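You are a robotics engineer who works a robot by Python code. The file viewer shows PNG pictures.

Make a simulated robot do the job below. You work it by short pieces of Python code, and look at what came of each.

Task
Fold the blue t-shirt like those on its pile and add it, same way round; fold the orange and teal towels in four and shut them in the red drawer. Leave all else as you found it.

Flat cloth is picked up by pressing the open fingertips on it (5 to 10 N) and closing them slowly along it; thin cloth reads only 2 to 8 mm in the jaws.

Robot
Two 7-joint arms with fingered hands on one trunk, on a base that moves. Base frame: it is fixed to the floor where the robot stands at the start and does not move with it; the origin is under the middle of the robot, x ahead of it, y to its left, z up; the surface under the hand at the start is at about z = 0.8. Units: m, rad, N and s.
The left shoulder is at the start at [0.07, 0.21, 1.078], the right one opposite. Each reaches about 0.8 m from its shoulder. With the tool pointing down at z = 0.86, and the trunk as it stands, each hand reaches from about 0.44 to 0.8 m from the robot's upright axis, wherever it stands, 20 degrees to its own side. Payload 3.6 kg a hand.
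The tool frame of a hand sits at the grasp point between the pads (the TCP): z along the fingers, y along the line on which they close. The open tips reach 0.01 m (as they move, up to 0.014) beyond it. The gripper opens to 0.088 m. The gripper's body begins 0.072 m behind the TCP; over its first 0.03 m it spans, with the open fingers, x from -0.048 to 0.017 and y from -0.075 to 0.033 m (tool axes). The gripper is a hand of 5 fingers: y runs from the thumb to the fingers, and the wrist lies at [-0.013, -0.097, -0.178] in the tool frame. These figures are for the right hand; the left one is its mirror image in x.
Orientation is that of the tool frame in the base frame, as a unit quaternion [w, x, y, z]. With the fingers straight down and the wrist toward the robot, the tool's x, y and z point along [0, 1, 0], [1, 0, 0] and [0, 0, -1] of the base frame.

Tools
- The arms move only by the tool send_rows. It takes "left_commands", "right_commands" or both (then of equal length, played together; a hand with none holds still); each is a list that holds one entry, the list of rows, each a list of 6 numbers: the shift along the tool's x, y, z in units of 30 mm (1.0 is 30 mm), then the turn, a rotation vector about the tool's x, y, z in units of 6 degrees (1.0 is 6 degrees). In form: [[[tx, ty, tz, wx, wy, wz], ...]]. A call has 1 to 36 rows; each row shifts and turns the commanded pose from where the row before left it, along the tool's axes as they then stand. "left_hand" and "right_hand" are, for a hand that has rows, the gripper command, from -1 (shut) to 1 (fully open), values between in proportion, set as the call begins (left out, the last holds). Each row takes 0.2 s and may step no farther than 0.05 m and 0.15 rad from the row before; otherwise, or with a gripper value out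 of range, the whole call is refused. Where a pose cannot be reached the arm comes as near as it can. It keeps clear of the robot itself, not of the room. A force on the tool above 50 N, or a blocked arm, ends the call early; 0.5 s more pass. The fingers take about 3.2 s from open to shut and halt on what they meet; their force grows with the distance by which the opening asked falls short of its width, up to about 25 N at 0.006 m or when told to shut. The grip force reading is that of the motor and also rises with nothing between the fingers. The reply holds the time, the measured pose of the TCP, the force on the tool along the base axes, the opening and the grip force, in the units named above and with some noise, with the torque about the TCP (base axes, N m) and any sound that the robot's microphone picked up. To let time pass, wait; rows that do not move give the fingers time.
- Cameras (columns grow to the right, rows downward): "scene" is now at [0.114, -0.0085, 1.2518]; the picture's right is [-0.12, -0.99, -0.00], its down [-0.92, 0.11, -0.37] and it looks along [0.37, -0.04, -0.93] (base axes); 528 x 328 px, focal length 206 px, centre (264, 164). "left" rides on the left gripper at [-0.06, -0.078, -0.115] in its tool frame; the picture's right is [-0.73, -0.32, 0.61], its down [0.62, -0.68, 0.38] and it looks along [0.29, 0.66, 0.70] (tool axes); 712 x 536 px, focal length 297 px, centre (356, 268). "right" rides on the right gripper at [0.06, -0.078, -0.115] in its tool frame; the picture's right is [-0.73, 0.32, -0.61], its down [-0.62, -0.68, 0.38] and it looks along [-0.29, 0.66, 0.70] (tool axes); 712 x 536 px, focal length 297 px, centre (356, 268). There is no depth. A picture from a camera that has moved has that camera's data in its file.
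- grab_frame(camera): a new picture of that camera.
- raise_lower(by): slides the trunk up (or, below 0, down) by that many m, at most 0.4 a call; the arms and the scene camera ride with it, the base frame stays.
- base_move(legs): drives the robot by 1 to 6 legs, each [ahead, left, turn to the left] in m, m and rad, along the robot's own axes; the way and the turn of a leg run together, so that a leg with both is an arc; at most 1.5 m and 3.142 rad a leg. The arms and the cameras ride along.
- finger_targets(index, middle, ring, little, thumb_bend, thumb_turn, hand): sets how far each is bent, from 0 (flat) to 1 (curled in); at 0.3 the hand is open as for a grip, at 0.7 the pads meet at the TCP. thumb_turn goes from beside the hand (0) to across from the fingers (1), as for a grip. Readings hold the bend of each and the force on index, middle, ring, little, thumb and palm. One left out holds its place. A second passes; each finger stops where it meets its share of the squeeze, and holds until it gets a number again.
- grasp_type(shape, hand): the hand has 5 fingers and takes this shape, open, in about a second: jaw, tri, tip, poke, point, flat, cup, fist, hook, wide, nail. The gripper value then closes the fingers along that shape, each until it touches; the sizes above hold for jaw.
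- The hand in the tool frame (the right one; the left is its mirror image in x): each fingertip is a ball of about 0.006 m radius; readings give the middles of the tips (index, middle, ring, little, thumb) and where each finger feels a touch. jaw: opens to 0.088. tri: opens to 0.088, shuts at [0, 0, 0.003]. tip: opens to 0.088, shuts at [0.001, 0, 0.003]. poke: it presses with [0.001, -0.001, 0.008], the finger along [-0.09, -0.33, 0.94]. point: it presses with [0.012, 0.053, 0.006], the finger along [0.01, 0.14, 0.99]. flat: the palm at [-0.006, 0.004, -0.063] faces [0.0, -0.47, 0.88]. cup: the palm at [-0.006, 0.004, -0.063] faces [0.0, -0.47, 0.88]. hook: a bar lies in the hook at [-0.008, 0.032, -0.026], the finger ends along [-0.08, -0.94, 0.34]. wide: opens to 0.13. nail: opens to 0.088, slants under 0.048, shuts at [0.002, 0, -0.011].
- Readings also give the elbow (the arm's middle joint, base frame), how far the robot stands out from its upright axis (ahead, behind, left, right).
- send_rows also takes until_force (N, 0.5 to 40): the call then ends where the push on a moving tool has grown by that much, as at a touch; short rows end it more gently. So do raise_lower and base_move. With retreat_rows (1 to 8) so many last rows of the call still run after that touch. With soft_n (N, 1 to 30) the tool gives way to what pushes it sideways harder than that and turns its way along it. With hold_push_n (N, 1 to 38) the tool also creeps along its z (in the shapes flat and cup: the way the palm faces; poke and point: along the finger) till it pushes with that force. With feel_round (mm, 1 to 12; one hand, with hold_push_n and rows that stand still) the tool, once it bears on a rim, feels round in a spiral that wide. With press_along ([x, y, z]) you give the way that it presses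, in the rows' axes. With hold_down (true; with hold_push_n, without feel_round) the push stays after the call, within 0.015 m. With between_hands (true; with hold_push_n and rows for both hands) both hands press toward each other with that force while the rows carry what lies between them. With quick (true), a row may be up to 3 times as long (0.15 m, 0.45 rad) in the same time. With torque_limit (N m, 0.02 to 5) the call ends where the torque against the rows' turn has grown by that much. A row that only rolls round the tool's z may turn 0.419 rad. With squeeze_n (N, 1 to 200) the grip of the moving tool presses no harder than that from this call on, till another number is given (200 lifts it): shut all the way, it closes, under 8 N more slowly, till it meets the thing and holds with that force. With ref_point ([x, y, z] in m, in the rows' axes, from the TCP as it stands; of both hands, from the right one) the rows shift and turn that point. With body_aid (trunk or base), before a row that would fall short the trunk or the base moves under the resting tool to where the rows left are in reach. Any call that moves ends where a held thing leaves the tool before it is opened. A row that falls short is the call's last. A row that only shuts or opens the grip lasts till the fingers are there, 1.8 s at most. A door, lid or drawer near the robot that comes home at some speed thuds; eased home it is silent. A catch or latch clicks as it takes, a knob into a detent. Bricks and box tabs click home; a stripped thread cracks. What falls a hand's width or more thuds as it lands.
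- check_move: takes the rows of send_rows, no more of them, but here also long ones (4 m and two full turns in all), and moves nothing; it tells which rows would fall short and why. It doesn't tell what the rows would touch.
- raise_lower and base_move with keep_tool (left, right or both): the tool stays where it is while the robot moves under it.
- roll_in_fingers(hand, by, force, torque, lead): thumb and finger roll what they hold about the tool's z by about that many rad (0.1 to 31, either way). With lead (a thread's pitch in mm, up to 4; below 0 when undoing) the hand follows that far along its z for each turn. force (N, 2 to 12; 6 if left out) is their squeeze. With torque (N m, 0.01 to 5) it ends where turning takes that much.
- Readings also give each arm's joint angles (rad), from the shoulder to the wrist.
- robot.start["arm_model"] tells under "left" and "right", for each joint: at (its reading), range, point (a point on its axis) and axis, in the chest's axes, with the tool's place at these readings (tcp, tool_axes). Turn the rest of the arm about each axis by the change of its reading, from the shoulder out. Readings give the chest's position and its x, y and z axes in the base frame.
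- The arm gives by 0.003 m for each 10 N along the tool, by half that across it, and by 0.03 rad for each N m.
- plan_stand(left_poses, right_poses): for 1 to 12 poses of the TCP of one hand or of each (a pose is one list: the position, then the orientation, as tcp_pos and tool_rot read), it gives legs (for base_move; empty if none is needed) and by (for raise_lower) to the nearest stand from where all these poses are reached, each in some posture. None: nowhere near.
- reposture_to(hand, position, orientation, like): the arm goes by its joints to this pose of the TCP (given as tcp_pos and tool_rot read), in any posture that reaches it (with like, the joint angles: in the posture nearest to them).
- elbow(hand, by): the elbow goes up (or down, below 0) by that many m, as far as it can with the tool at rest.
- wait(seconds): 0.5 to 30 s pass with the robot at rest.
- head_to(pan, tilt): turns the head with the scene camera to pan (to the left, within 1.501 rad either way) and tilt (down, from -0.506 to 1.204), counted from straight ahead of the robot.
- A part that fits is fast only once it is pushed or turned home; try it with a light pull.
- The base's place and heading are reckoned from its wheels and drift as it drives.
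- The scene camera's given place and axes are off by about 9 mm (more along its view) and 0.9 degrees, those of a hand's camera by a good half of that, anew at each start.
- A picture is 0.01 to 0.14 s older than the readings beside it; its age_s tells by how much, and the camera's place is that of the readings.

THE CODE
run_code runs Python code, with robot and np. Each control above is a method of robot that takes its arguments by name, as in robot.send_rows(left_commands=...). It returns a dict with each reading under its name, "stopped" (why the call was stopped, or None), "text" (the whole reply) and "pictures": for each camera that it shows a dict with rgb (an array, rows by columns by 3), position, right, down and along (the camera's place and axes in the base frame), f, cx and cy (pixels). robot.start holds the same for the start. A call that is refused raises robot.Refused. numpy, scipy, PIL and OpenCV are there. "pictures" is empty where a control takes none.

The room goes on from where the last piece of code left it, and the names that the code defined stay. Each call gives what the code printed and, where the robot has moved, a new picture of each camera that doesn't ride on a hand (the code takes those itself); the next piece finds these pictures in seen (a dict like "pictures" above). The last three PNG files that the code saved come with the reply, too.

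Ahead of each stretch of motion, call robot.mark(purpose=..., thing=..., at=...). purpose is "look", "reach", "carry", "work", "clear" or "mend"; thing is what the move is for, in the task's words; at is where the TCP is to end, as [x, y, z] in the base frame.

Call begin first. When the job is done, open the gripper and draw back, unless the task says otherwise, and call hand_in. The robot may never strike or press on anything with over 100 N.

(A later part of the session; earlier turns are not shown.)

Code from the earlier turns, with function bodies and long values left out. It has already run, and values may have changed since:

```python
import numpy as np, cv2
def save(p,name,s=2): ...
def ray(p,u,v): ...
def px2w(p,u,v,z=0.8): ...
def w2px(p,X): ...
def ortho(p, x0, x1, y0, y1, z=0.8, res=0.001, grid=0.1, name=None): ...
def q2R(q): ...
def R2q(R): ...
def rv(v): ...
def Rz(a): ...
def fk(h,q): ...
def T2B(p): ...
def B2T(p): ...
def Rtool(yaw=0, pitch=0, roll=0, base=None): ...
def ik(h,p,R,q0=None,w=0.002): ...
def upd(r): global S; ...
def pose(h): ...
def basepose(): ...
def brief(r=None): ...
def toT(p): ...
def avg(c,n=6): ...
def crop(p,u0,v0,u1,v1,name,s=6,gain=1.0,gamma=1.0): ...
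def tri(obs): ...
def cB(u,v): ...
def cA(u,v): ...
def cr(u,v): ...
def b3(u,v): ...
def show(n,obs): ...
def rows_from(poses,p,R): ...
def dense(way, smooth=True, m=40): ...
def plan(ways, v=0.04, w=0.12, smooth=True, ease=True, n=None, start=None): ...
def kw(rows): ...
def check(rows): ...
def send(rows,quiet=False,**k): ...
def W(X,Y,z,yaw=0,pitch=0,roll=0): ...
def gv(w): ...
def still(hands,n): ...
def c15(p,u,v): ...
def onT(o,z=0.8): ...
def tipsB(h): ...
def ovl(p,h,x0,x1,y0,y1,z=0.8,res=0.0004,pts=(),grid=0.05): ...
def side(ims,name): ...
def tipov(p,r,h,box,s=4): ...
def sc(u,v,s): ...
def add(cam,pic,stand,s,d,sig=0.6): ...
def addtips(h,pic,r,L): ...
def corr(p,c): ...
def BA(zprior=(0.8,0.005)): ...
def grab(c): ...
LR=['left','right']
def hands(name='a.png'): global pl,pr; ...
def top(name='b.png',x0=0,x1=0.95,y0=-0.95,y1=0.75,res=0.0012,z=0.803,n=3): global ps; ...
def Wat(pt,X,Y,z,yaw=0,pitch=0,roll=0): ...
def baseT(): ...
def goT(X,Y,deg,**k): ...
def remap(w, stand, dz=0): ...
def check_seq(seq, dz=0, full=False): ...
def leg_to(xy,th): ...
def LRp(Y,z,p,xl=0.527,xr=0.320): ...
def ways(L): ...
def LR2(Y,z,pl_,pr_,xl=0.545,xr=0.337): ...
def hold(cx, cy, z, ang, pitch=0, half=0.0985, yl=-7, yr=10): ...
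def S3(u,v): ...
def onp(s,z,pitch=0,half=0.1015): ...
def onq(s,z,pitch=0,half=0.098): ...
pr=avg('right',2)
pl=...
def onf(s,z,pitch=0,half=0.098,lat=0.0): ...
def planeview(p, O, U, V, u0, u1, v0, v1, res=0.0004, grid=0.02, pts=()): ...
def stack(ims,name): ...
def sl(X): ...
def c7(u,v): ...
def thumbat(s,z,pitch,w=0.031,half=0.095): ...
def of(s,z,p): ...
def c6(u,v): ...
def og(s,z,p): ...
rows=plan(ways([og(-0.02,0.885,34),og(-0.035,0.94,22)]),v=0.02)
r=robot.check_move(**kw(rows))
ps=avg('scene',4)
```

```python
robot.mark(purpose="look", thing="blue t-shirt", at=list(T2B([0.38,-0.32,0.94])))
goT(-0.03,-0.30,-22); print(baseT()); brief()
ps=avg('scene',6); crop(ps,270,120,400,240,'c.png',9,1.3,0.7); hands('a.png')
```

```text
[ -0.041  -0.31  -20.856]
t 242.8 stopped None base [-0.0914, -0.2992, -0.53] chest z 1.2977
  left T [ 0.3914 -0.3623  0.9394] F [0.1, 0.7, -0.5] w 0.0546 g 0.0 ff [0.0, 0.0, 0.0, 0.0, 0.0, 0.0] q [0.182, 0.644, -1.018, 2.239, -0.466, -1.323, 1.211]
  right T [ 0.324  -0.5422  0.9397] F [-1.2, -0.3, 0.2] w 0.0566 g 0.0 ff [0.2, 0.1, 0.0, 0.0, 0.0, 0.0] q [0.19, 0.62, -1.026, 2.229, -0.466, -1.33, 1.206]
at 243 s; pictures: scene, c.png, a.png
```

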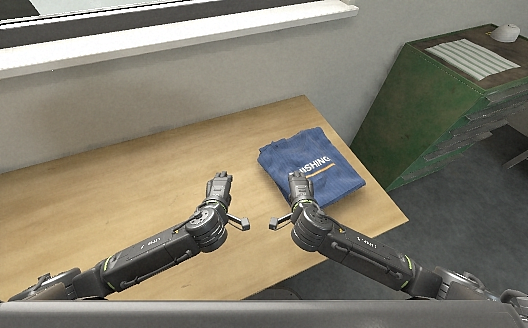

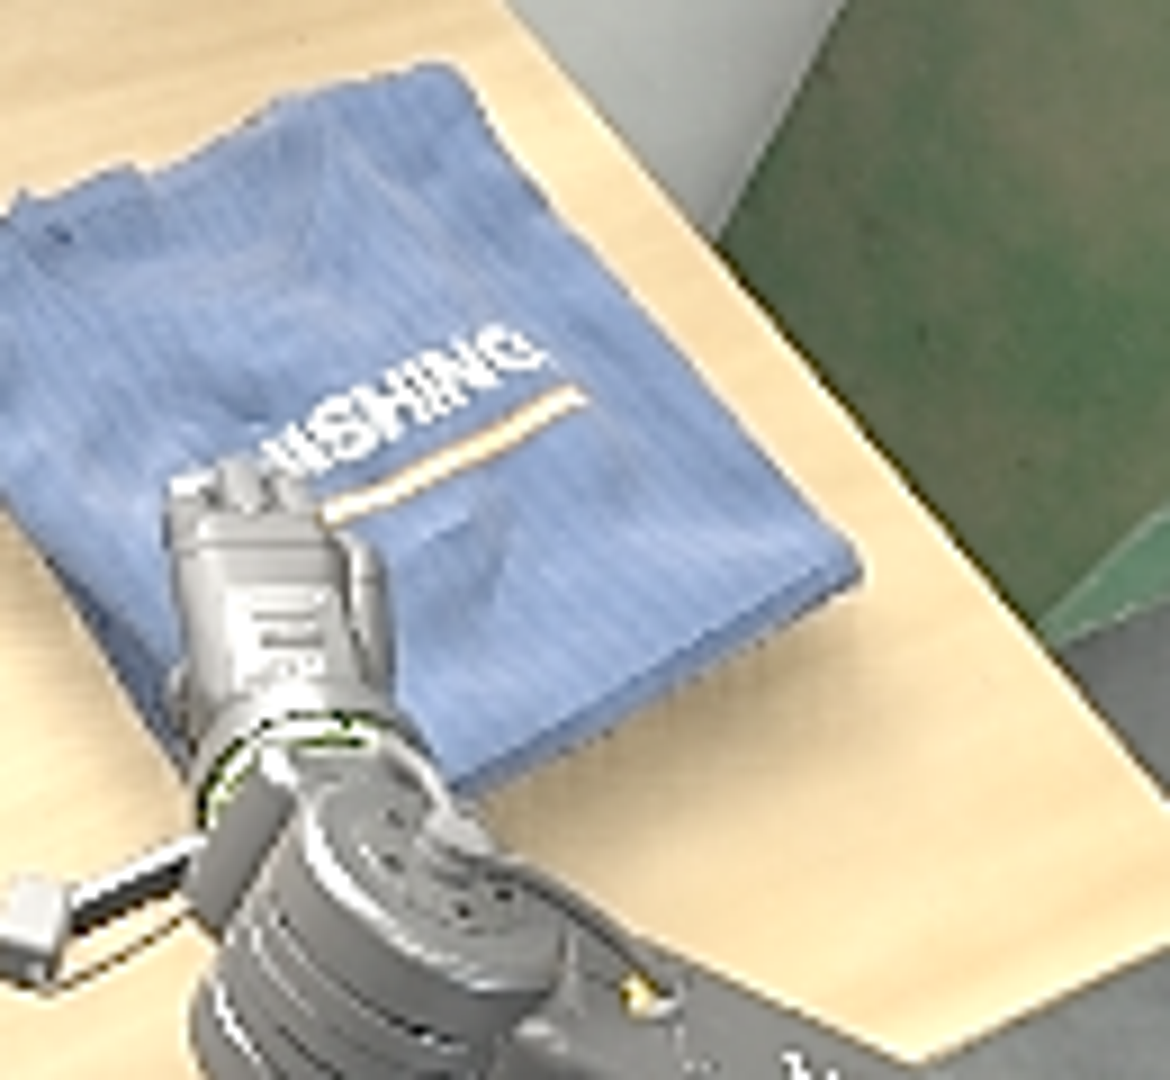

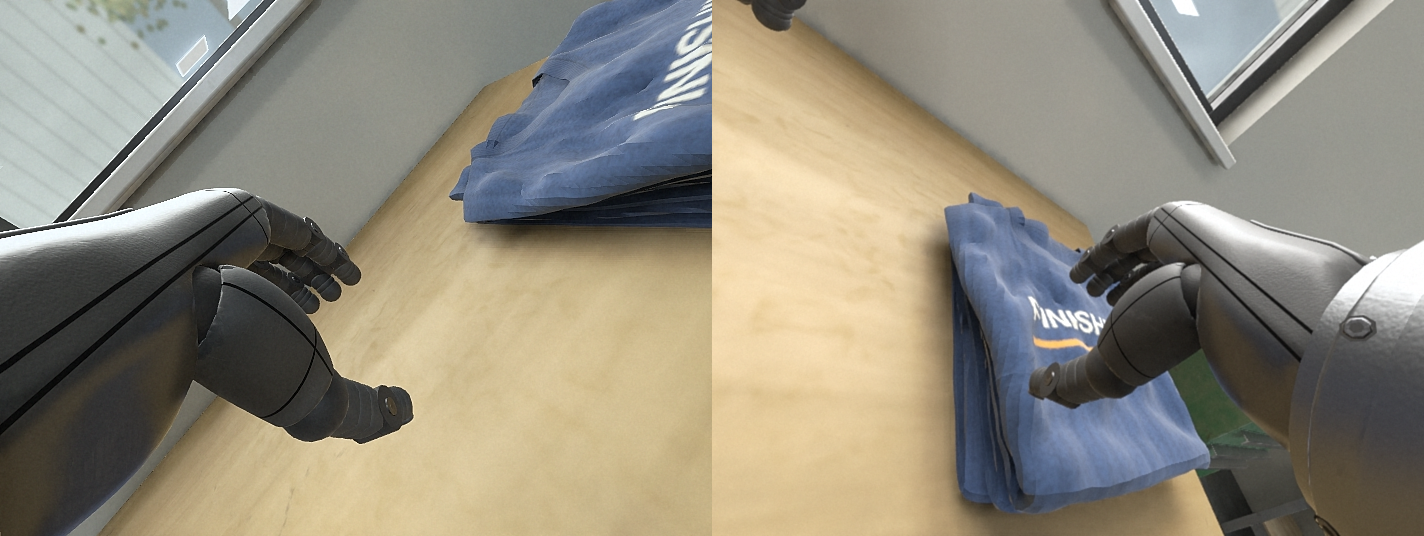

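```python
pl=avg('left',3); pr=avg('right',3)
crop(pl,430,0,712,250,'a.png',5,1.4,0.7); crop(pr,210,170,400,536,'b.png',3,1.4,0.7)
im=ortho(toT(ps),0.2,0.7,-0.95,-0.45,z=0.845,res=0.0006,grid=0.05,name='c.png')
for n,o in [('bulge',[(pl,466,220),(pr,234,208)]),('corner',[(pl,450,197),(pr,258,195)])]:
    X,e=tri(o); print(n,np.round(B2T(X),3),sl(B2T(X)),e)
```

```text
bulge [ 0.551 -0.509  0.83 ] [ 0.2899 -0.1698  0.8304] [0.0, 0.0]
corner [ 0.595 -0.533  0.84 ] [ 0.3315 -0.1423  0.84  ] [0.0009, 0.0009]
at 243 s; pictures: a.png, b.png, c.png
```

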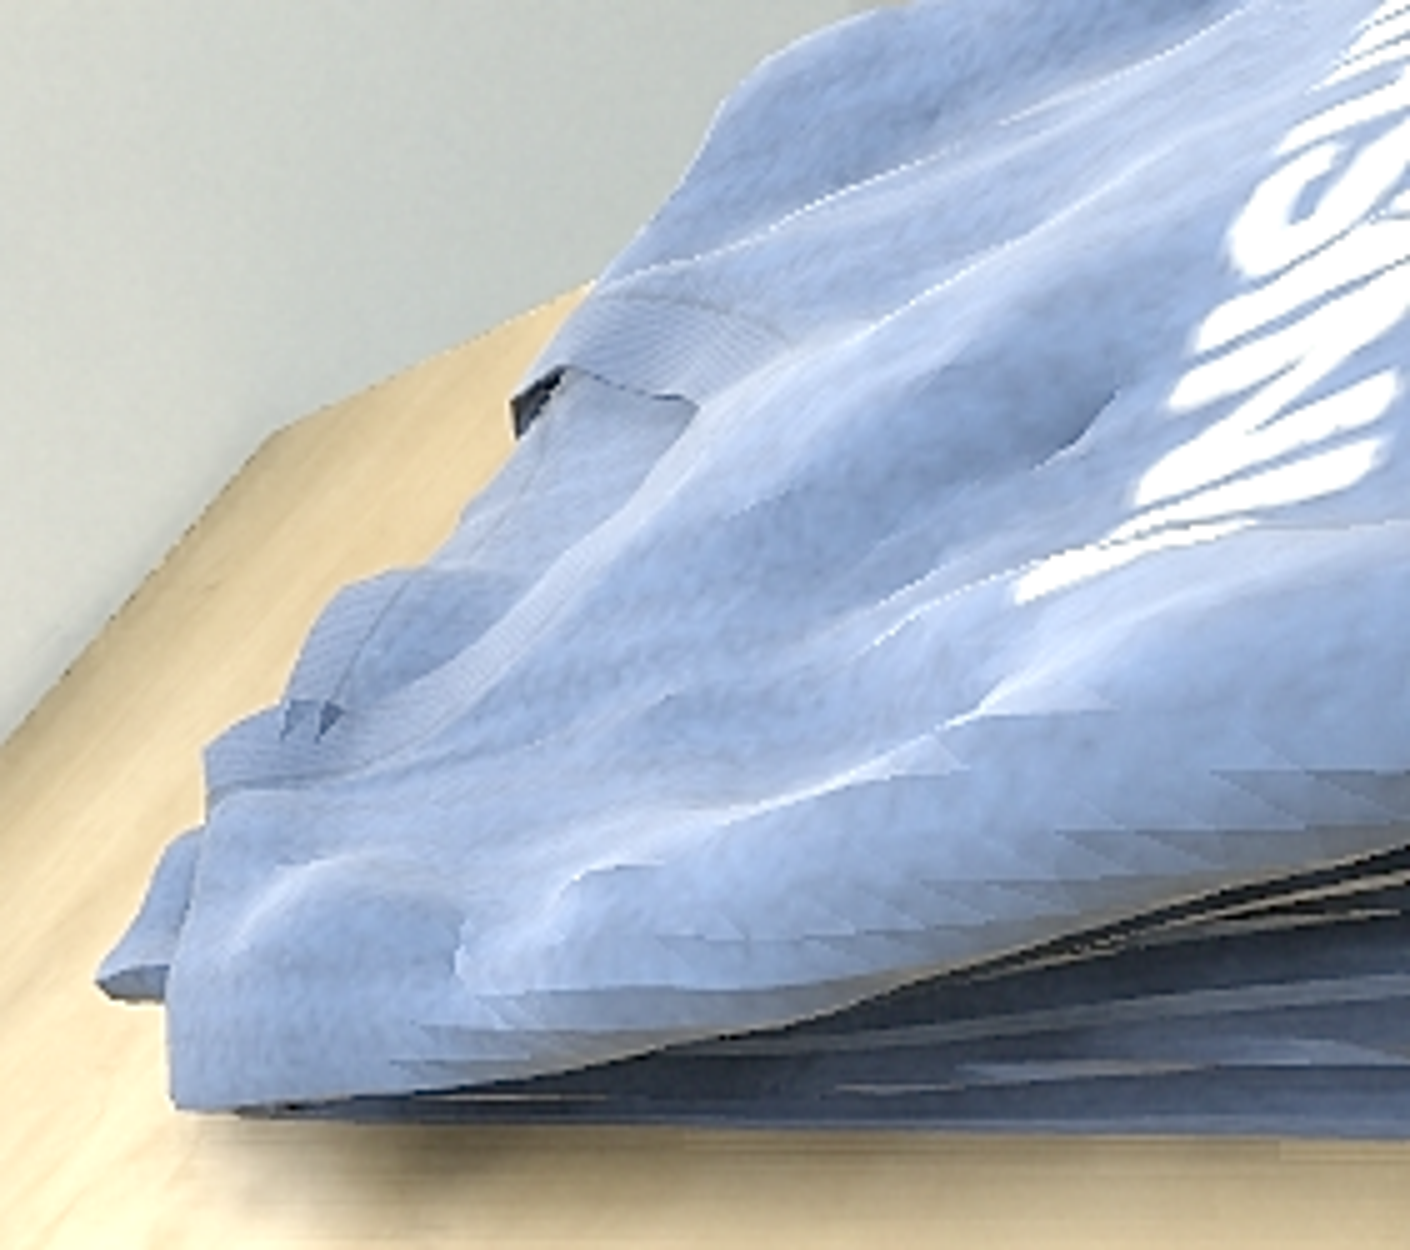

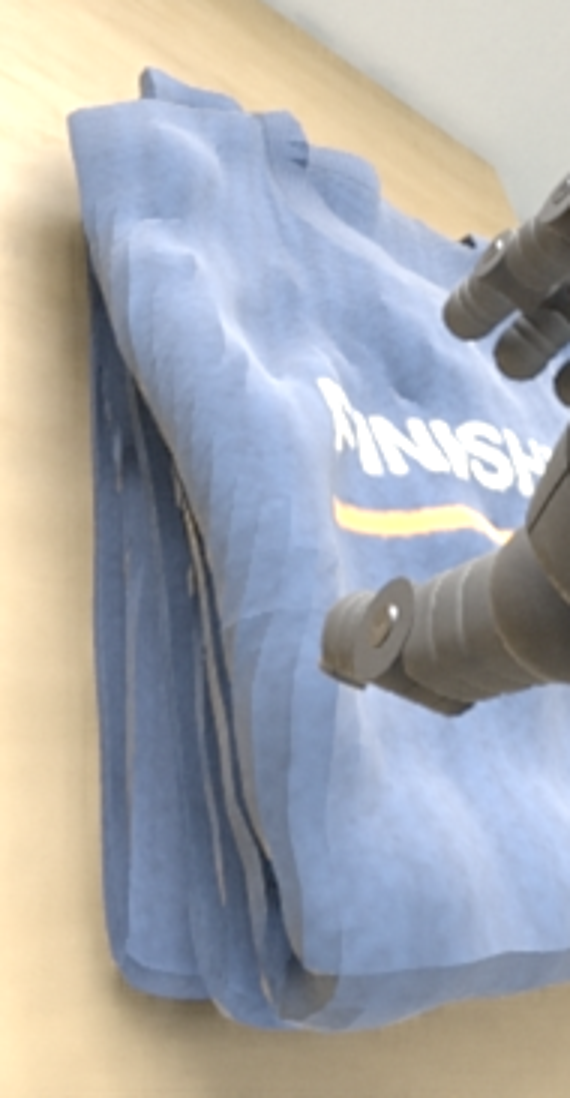

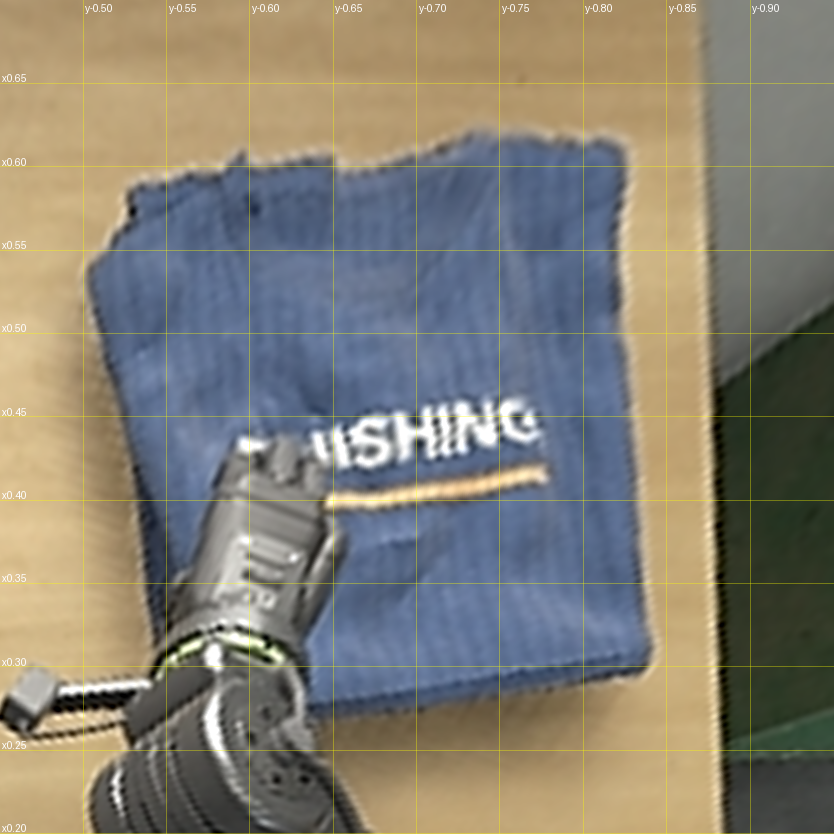

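```python
def two(X,z,p,yl=0.65,yr=0.39): return {'left':W(X,yl,z,0,p),'right':W(X,yr,z,0,p)}
for bx,dz in [(-0.22,-0.07),(-0.2,-0.05)]:
    s4=(bx,0.52,0)
    seq=[two(0.3,0.9,10),two(0.43,0.85,0),two(0.43,0.805,0),two(0.3,0.93,15),two(0.19,0.83,35),two(0.2,0.83,-15),two(0.12,0.83,-20)]
    check_seq([(s4,q) for q in seq],dz)
```

```text
['every row is in reach']
['every row is in reach']
at 243 s; pictures: scene
```

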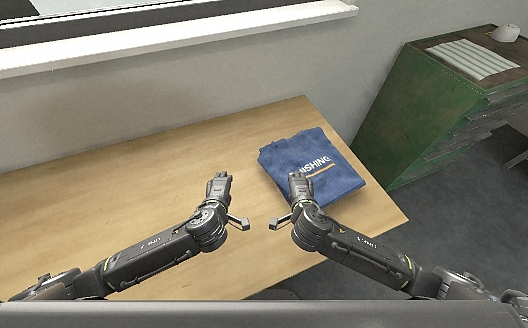

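```python
robot.mark(purpose="reach", thing="orange towel", at=list(T2B([0.43,0.65,0.81])))
goT(-0.2,0.52,0); upd(robot.raise_lower(by=-0.05)); print(baseT()); brief()
ps=avg('scene',5); save(ps,'a.png',3); ortho(toT(ps),0.0,0.9,0.05,0.85,z=0.802,res=0.0008,grid=0.05,name='b.png'); hands('c.png')
```

```text
[-0.177  0.512 -1.261]
t 248.6 stopped None base [-0.0901, 0.5344, -0.188] chest z 1.2476
  left T [0.2447 0.605  0.8905] F [1.2, -0.1, -1.5] w 0.0546 g 0.0 ff [0.0, 0.0, 0.1, 0.1, 0.0, 0.0] q [0.182, 0.646, -1.016, 2.243, -0.466, -1.325, 1.211]
  right T [0.2406 0.4129 0.8904] F [-1.3, -1.2, 1.3] w 0.0566 g 0.1 ff [0.0, 0.1, 0.0, 0.0, 0.0, 0.1] q [0.192, 0.62, -1.028, 2.231, -0.466, -1.332, 1.206]
at 249 s; pictures: scene, a.png, b.png, c.png
```

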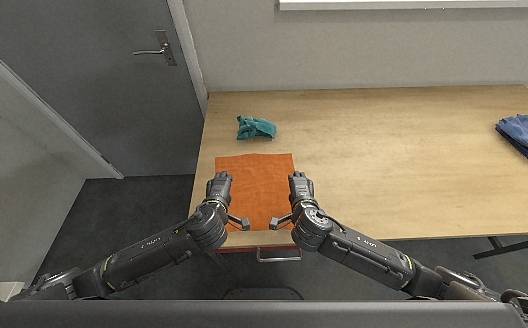

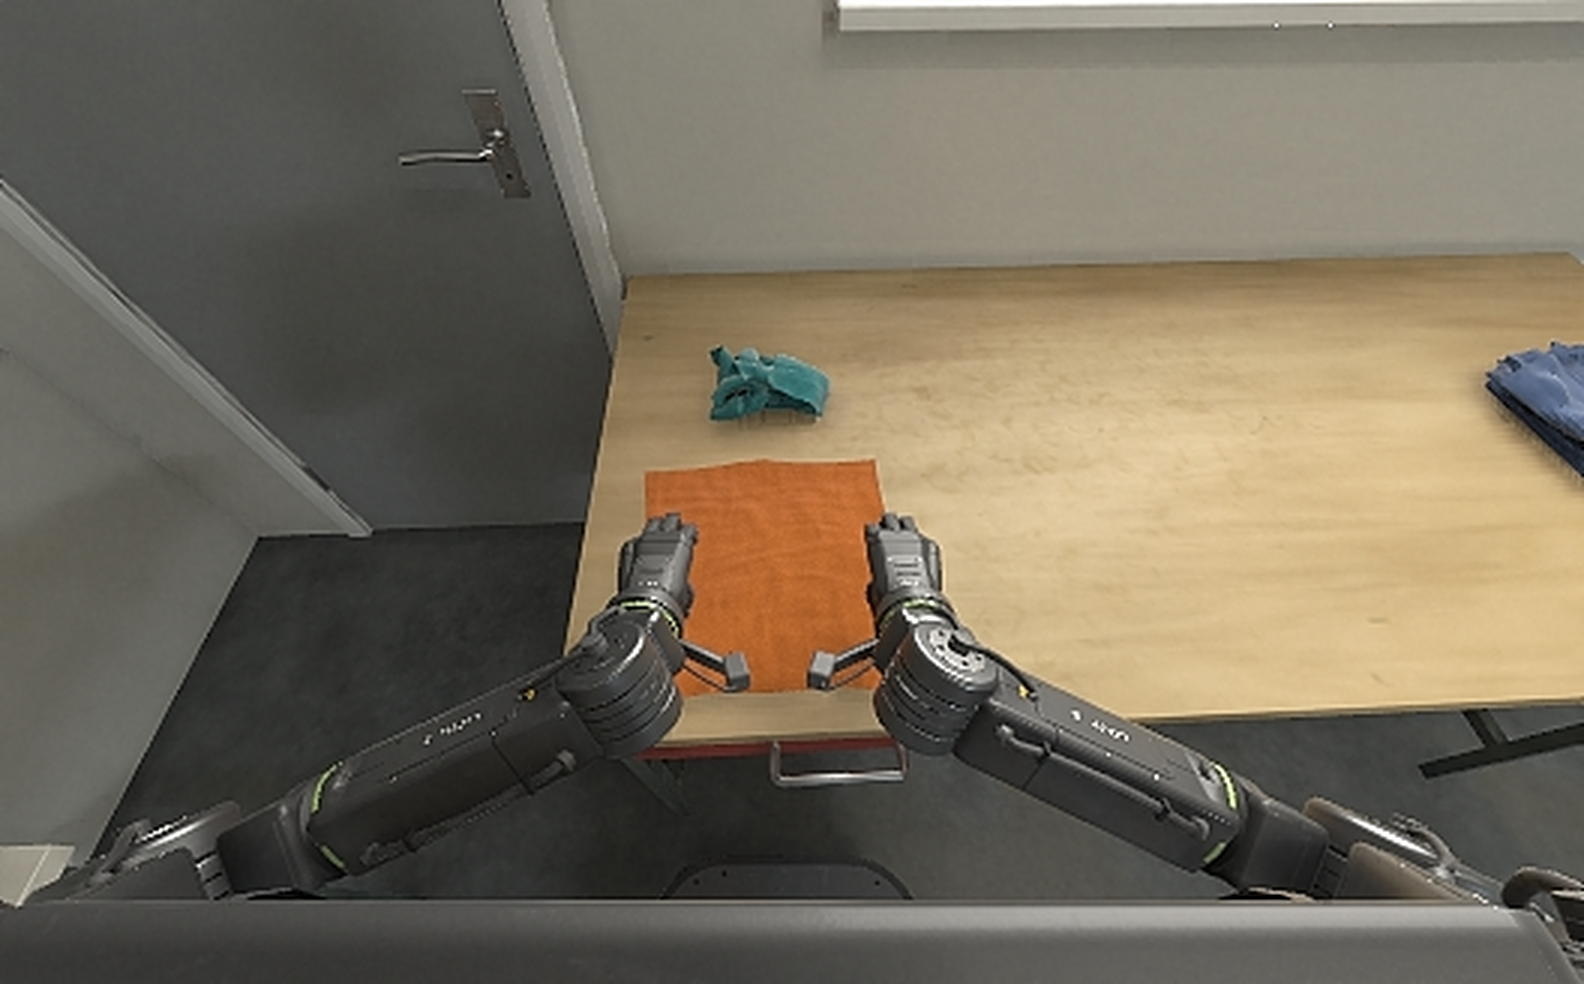

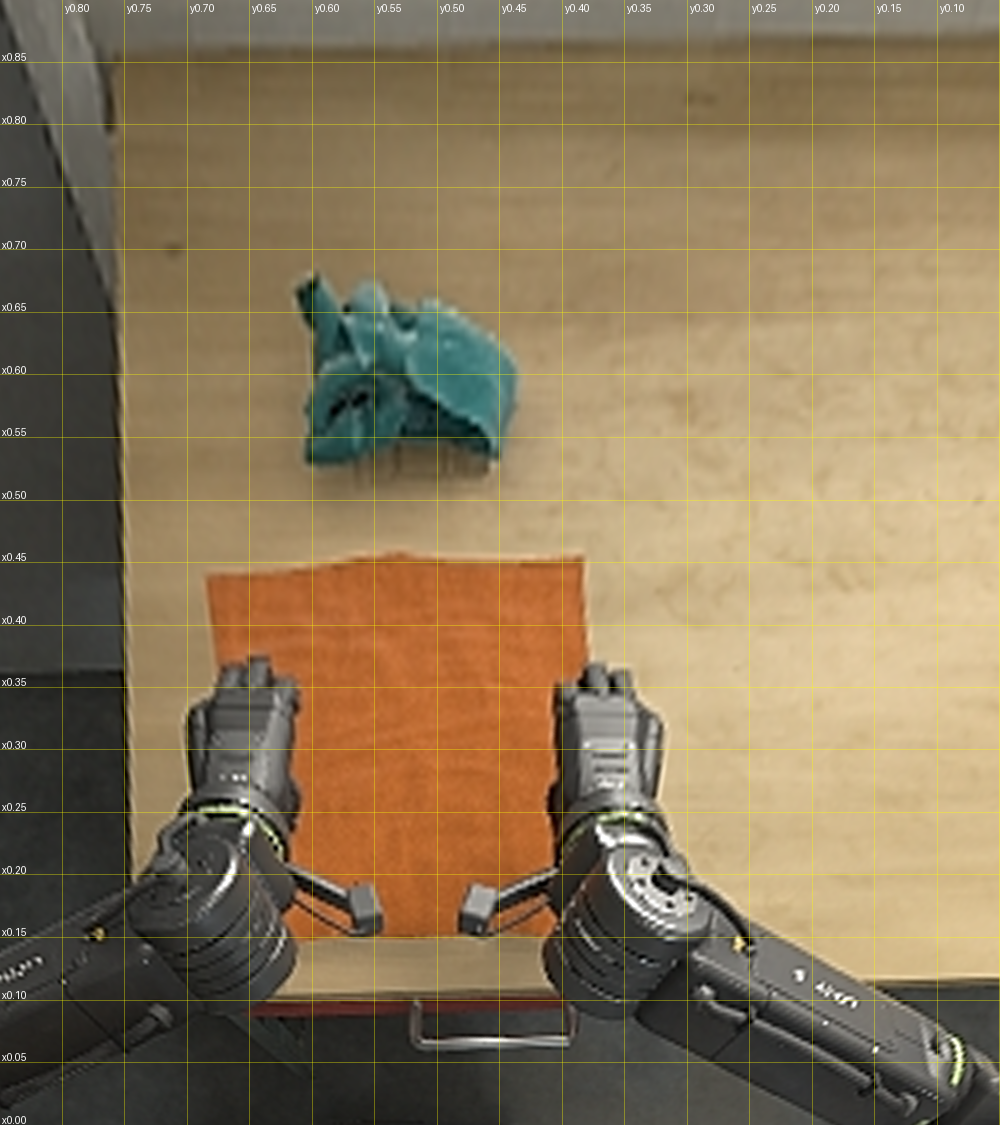

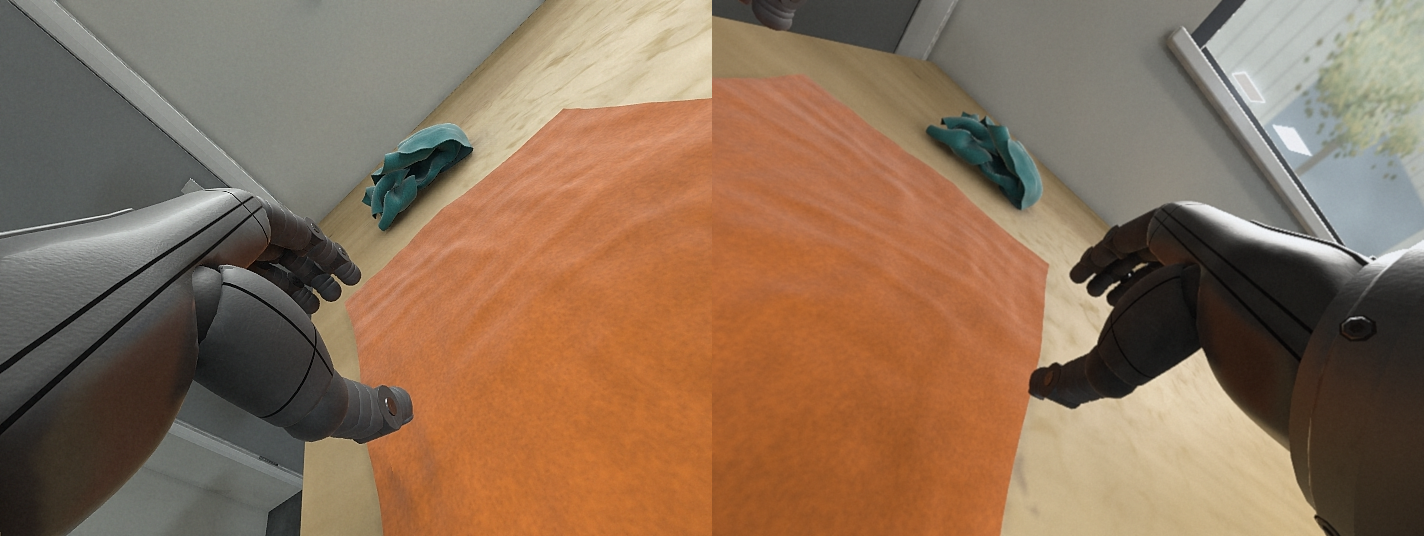

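```python
rows=plan({'left':[W(0.414,0.663,0.845,0,0)],'right':[W(0.426,0.405,0.845,0,0)]},v=0.035)
r=robot.check_move(**kw(rows)); print(len(rows['left']),r['text'].split('\n')[0])
send(rows,left_hand=gv(0.028),right_hand=gv(0.028)); hands('a.png'); tealL,tealR=pl,pr
side([ovl(pl,'left',0.32,0.52,0.55,0.75,z=0.802,res=0.0003),ovl(pr,'right',0.32,0.52,0.32,0.52,z=0.802,res=0.0003)],'b.png')
ps=avg('scene',4); ortho(toT(ps),0.0,0.7,0.25,0.8,z=0.802,res=0.0007,grid=0.05,name='c.png');
```

```text
7 every row is in reach
t 250.6 stopped None base [-0.0901, 0.5344, -0.188] chest z 1.2479
  left T [0.4135 0.6633 0.8441] F [-0.1, -0.3, -0.5] w 0.0269 g 0.1 ff [0.0, 0.0, 0.0, 0.0, 0.0, 0.0] q [0.59, 0.492, -0.808, 1.52, 0.307, -1.14, 0.763]
  right T [0.4254 0.4049 0.8449] F [-0.7, 0.0, 0.9] w 0.0293 g 0.0 ff [0.1, 0.1, 0.0, 0.1, 0.0, 0.0] q [0.665, 0.319, -0.855, 1.379, 0.255, -1.143, 0.756]
["left joints allow a turn about the tool's z of: [1.745, -0.349]", "right joints allow a turn about the tool's z of: [0.524, -1.571]"]
at 251 s; pictures: scene, a.png, b.png, c.png
```

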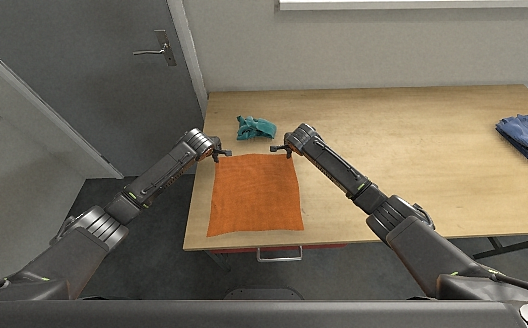

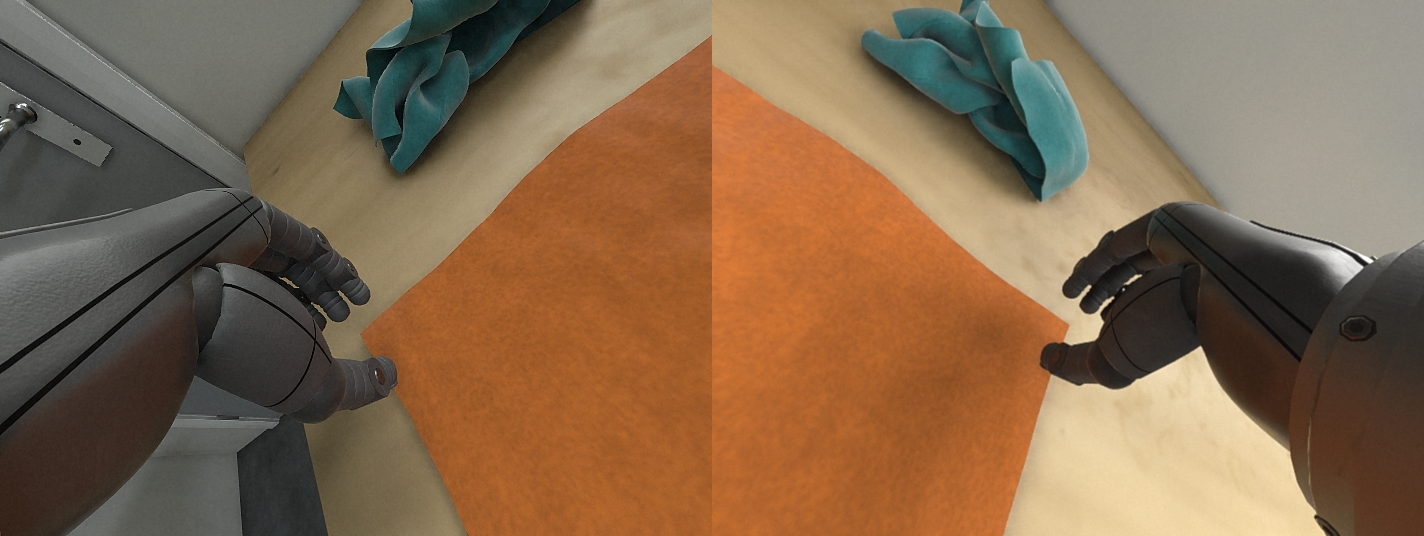

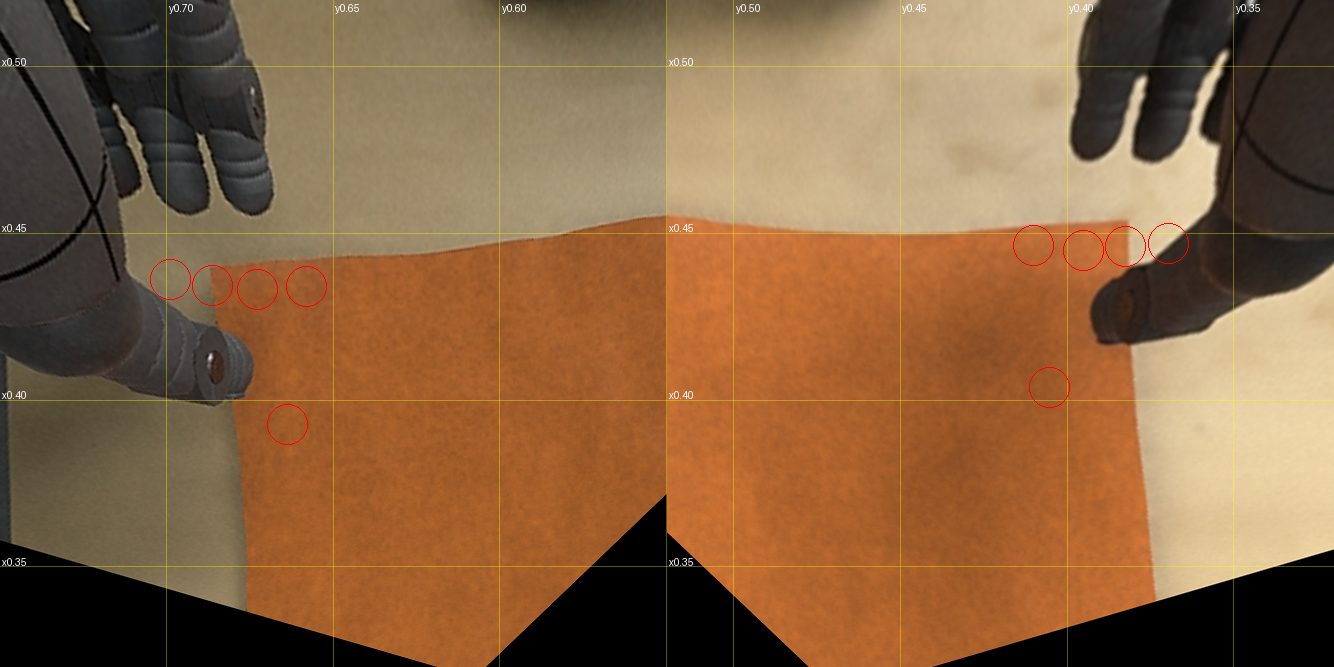

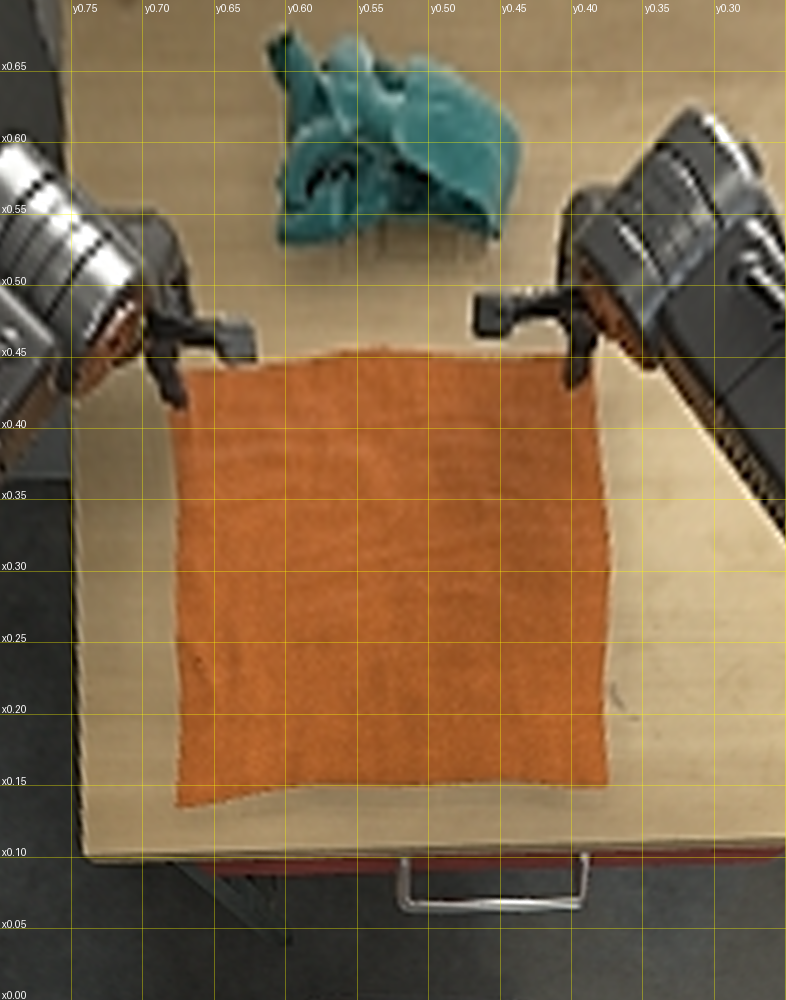

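```python
def pinch(hs,push=7,n1=7,n2=7):
    send(still(hs,n1),hold_push_n=push,quiet=True)
    send(still(hs,n2),hold_push_n=push,**{h+'_hand':-1 for h in hs})
send(plan({'left':[W(0.414,0.663,0.815,0,2)],'right':[W(0.426,0.405,0.815,0,2)]},v=0.014),quiet=True)
robot.mark(purpose="work", thing="orange towel", at=list(T2B([0.19,0.655,0.83])))
pinch(LR); hands('a.png')
send(plan({'left':[W(0.408,0.663,0.83,0,3),W(0.392,0.662,0.86,0,6)],'right':[W(0.420,0.405,0.83,0,3),W(0.404,0.404,0.86,0,6)]},v=0.015)); hands('b.png')
def topo(name='c.png',box=(0.0,0.7,0.25,0.8),z=0.803,res=0.0007):
    global ps
    ps=avg('scene',4); return ortho(toT(ps),*box,z=z,res=res,grid=0.05,name=name)
topo();
```

```text
t 257.6 stopped None base [-0.0901, 0.5344, -0.188] chest z 1.2483
  left T [0.4155 0.6621 0.8099] F [1.9, 1.2, 7.1] w 0.0 g 25.4 ff [0.0, 0.1, 0.0, 0.0, 0.0, 0.1] q [0.56, 0.466, -0.84, 1.426, 0.232, -1.014, 0.81]
  right T [0.4278 0.405  0.8102] F [0.4, -0.9, 5.8] w 0.0 g 25.2 ff [0.1, 0.0, 0.0, 0.0, 0.0, 0.1] q [0.634, 0.283, -0.871, 1.272, 0.175, -1.025, 0.785]
["left joints allow a turn about the tool's z of: [1.745, -0.698]", "right joints allow a turn about the tool's z of: [1.047, -1.396]"]
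t 259.8 stopped None base [-0.0901, 0.5344, -0.188] chest z 1.2482
  left T [0.3913 0.6626 0.856 ] F [0.5, -0.3, -1.3] w 0.0 g 3.0 ff [0.0, 0.0, 0.0, 0.0, 0.1, 0.1] q [0.497, 0.555, -0.803, 1.698, 0.182, -1.14, 0.869]
  right T [0.4043 0.4036 0.8575] F [-0.3, -0.1, 0.1] w 0.0 g 3.1 ff [0.0, 0.1, 0.0, 0.1, 0.0, 0.0] q [0.571, 0.379, -0.843, 1.571, 0.133, -1.155, 0.827]
["left joints allow a turn about the tool's z of: [2.269, -0.698]", "right joints allow a turn about the tool's z of: [0.698, -2.094]"]
at 260 s; pictures: scene, a.png, b.png, c.png
```

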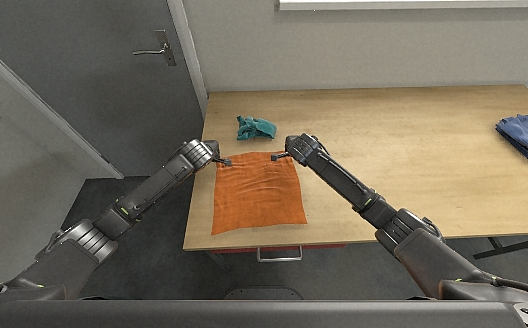

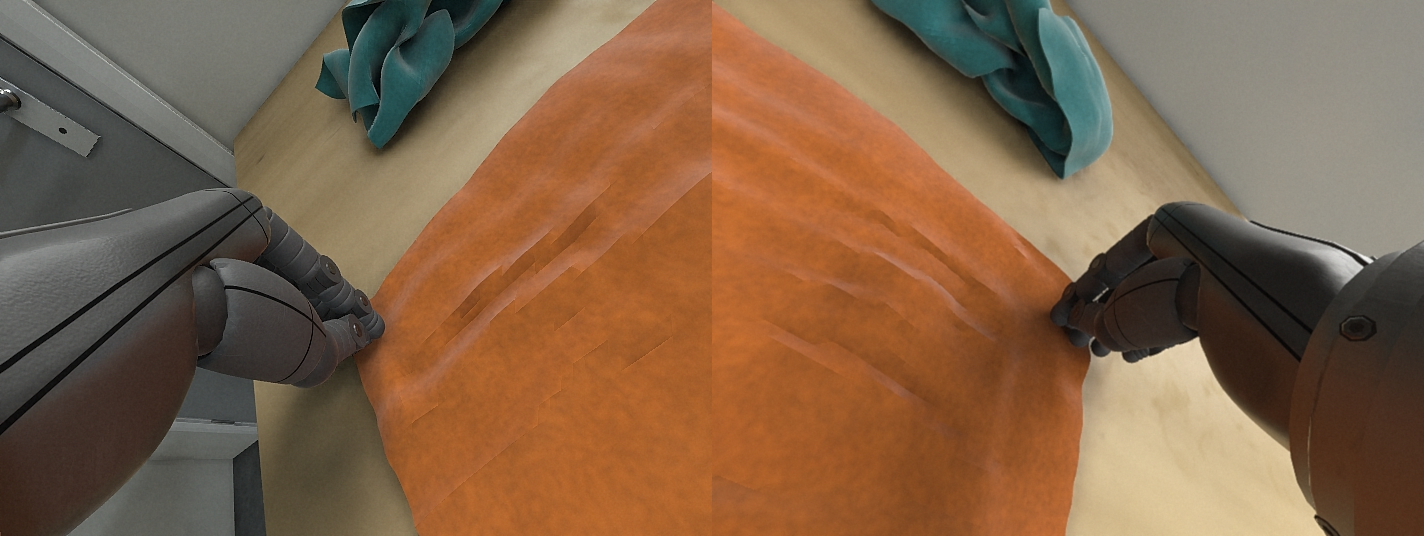

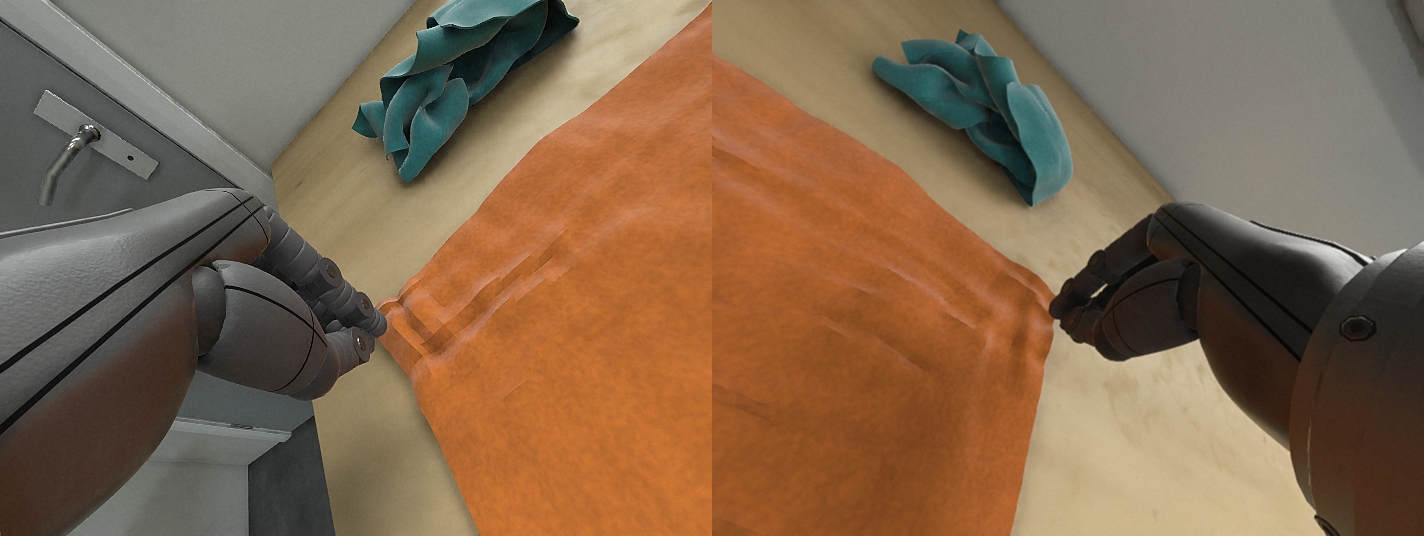

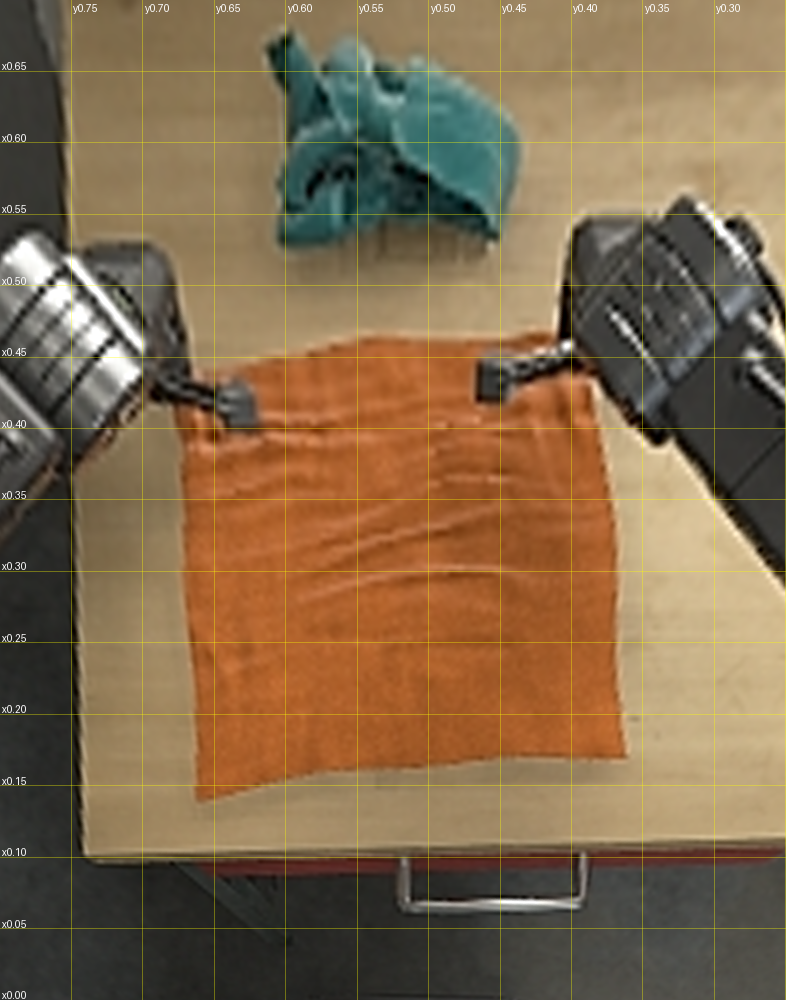

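```python
robot.mark(purpose="mend", thing="orange towel", at=list(T2B([0.40,0.66,0.81])))
send(plan({'left':[W(0.398,0.660,0.845,0,0)],'right':[W(0.428,0.412,0.845,0,0)]},n=8),left_hand=gv(0.046),right_hand=gv(0.046),quiet=True); hands('a.png')
side([ovl(pl,'left',0.32,0.52,0.55,0.75,z=0.802,res=0.0003),ovl(pr,'right',0.32,0.52,0.32,0.52,z=0.802,res=0.0003)],'b.png')
```

```text
at 262 s; pictures: scene, a.png, b.png
```

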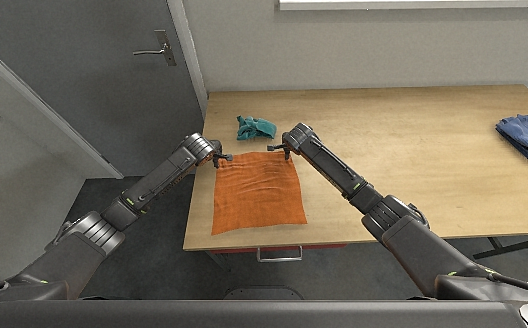

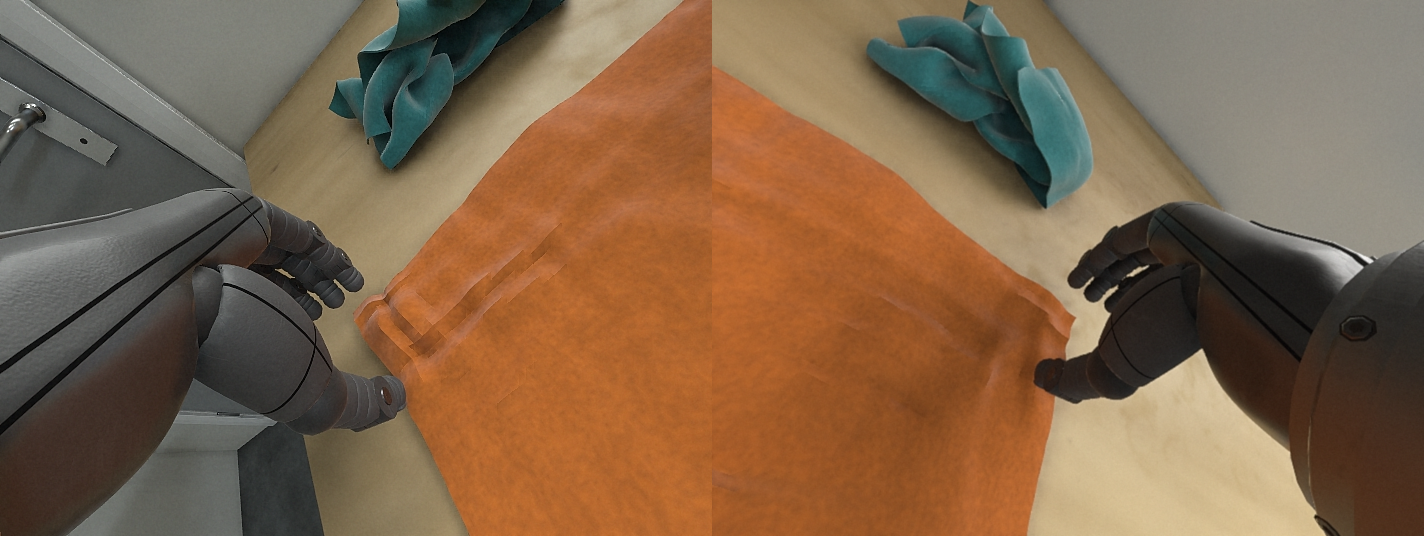

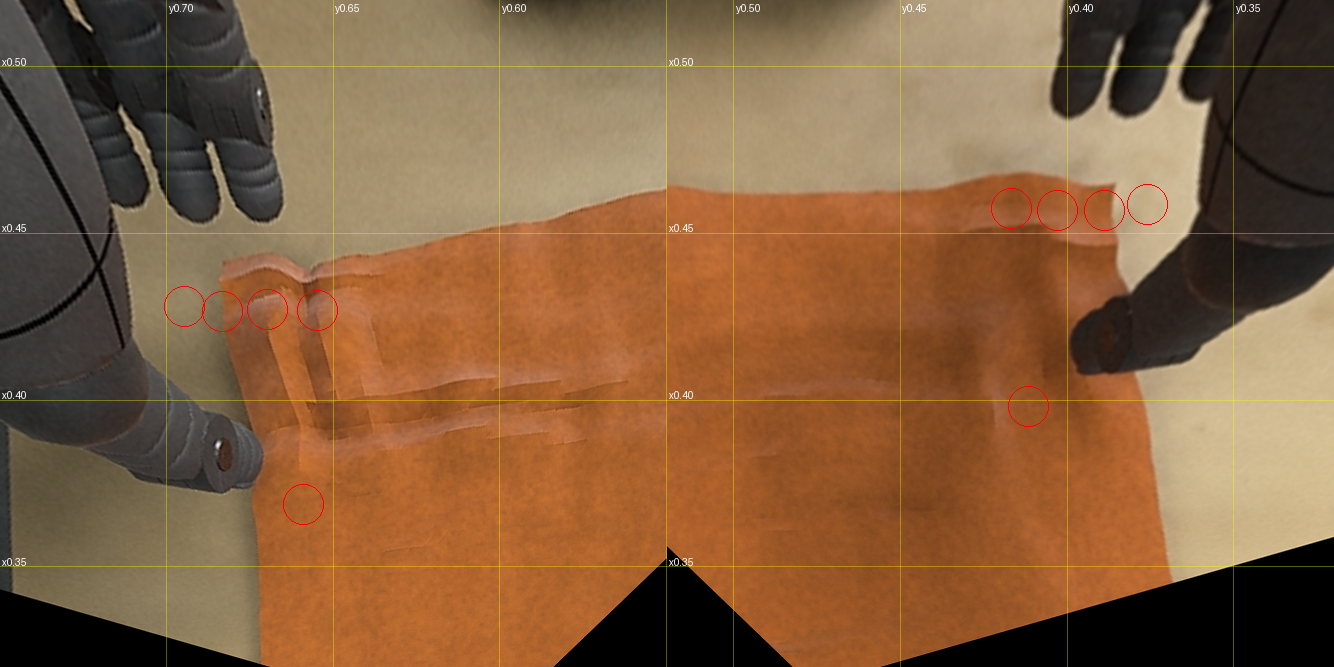

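```python
send(plan({'left':[W(0.394,0.651,0.815,0,0)],'right':[W(0.419,0.412,0.815,0,0)]},n=5),left_hand=gv(0.056),right_hand=gv(0.056),quiet=True)
robot.mark(purpose="work", thing="orange towel", at=list(T2B([0.20,0.645,0.83])))
pinch(LR,8,8,8); hands('a.png')
send(plan({'left':[W(0.388,0.651,0.83,0,3),W(0.378,0.651,0.85,0,6)],'right':[W(0.413,0.412,0.83,0,3),W(0.403,0.411,0.85,0,6)]},v=0.015)); hands('b.png'); topo();
```

```text
t 270.5 stopped None base [-0.0901, 0.5344, -0.188] chest z 1.2483
  left T [0.3946 0.6502 0.8115] F [-1.1, -0.5, 7.9] w 0.0 g 24.8 ff [0.0, 0.0, 0.0, 0.0, 0.0, 0.0] q [0.525, 0.461, -0.829, 1.497, 0.227, -1.091, 0.812]
  right T [0.4191 0.413  0.8108] F [0.6, 0.9, 7.6] w 0.0 g 24.5 ff [0.0, 0.1, 0.0, 0.0, 0.0, 0.1] q [0.62, 0.269, -0.852, 1.292, 0.187, -1.061, 0.766]
["left joints allow a turn about the tool's z of: [1.92, -0.524]", "right joints allow a turn about the tool's z of: [0.698, -1.396]"]
t 271.8 stopped None base [-0.0901, 0.5343, -0.188] chest z 1.2482
  left T [0.3778 0.6506 0.8458] F [-0.2, -3.8, -1.2] w 0.0 g 25.7 ff [0.0, 0.0, 0.0, 0.0, 0.0, 0.1] q [0.452, 0.534, -0.801, 1.719, 0.133, -1.141, 0.885]
  right T [0.4027 0.4106 0.8465] F [-0.2, 3.1, 0.1] w 0.0 g 24.8 ff [0.0, 0.0, 0.1, 0.1, 0.0, 0.0] q [0.55, 0.347, -0.836, 1.541, 0.094, -1.138, 0.829]
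["left joints allow a turn about the tool's z of: [2.443, -0.698]", "right joints allow a turn about the tool's z of: [0.524, -2.094]"]
at 272 s; pictures: scene, a.png, b.png, c.png
```

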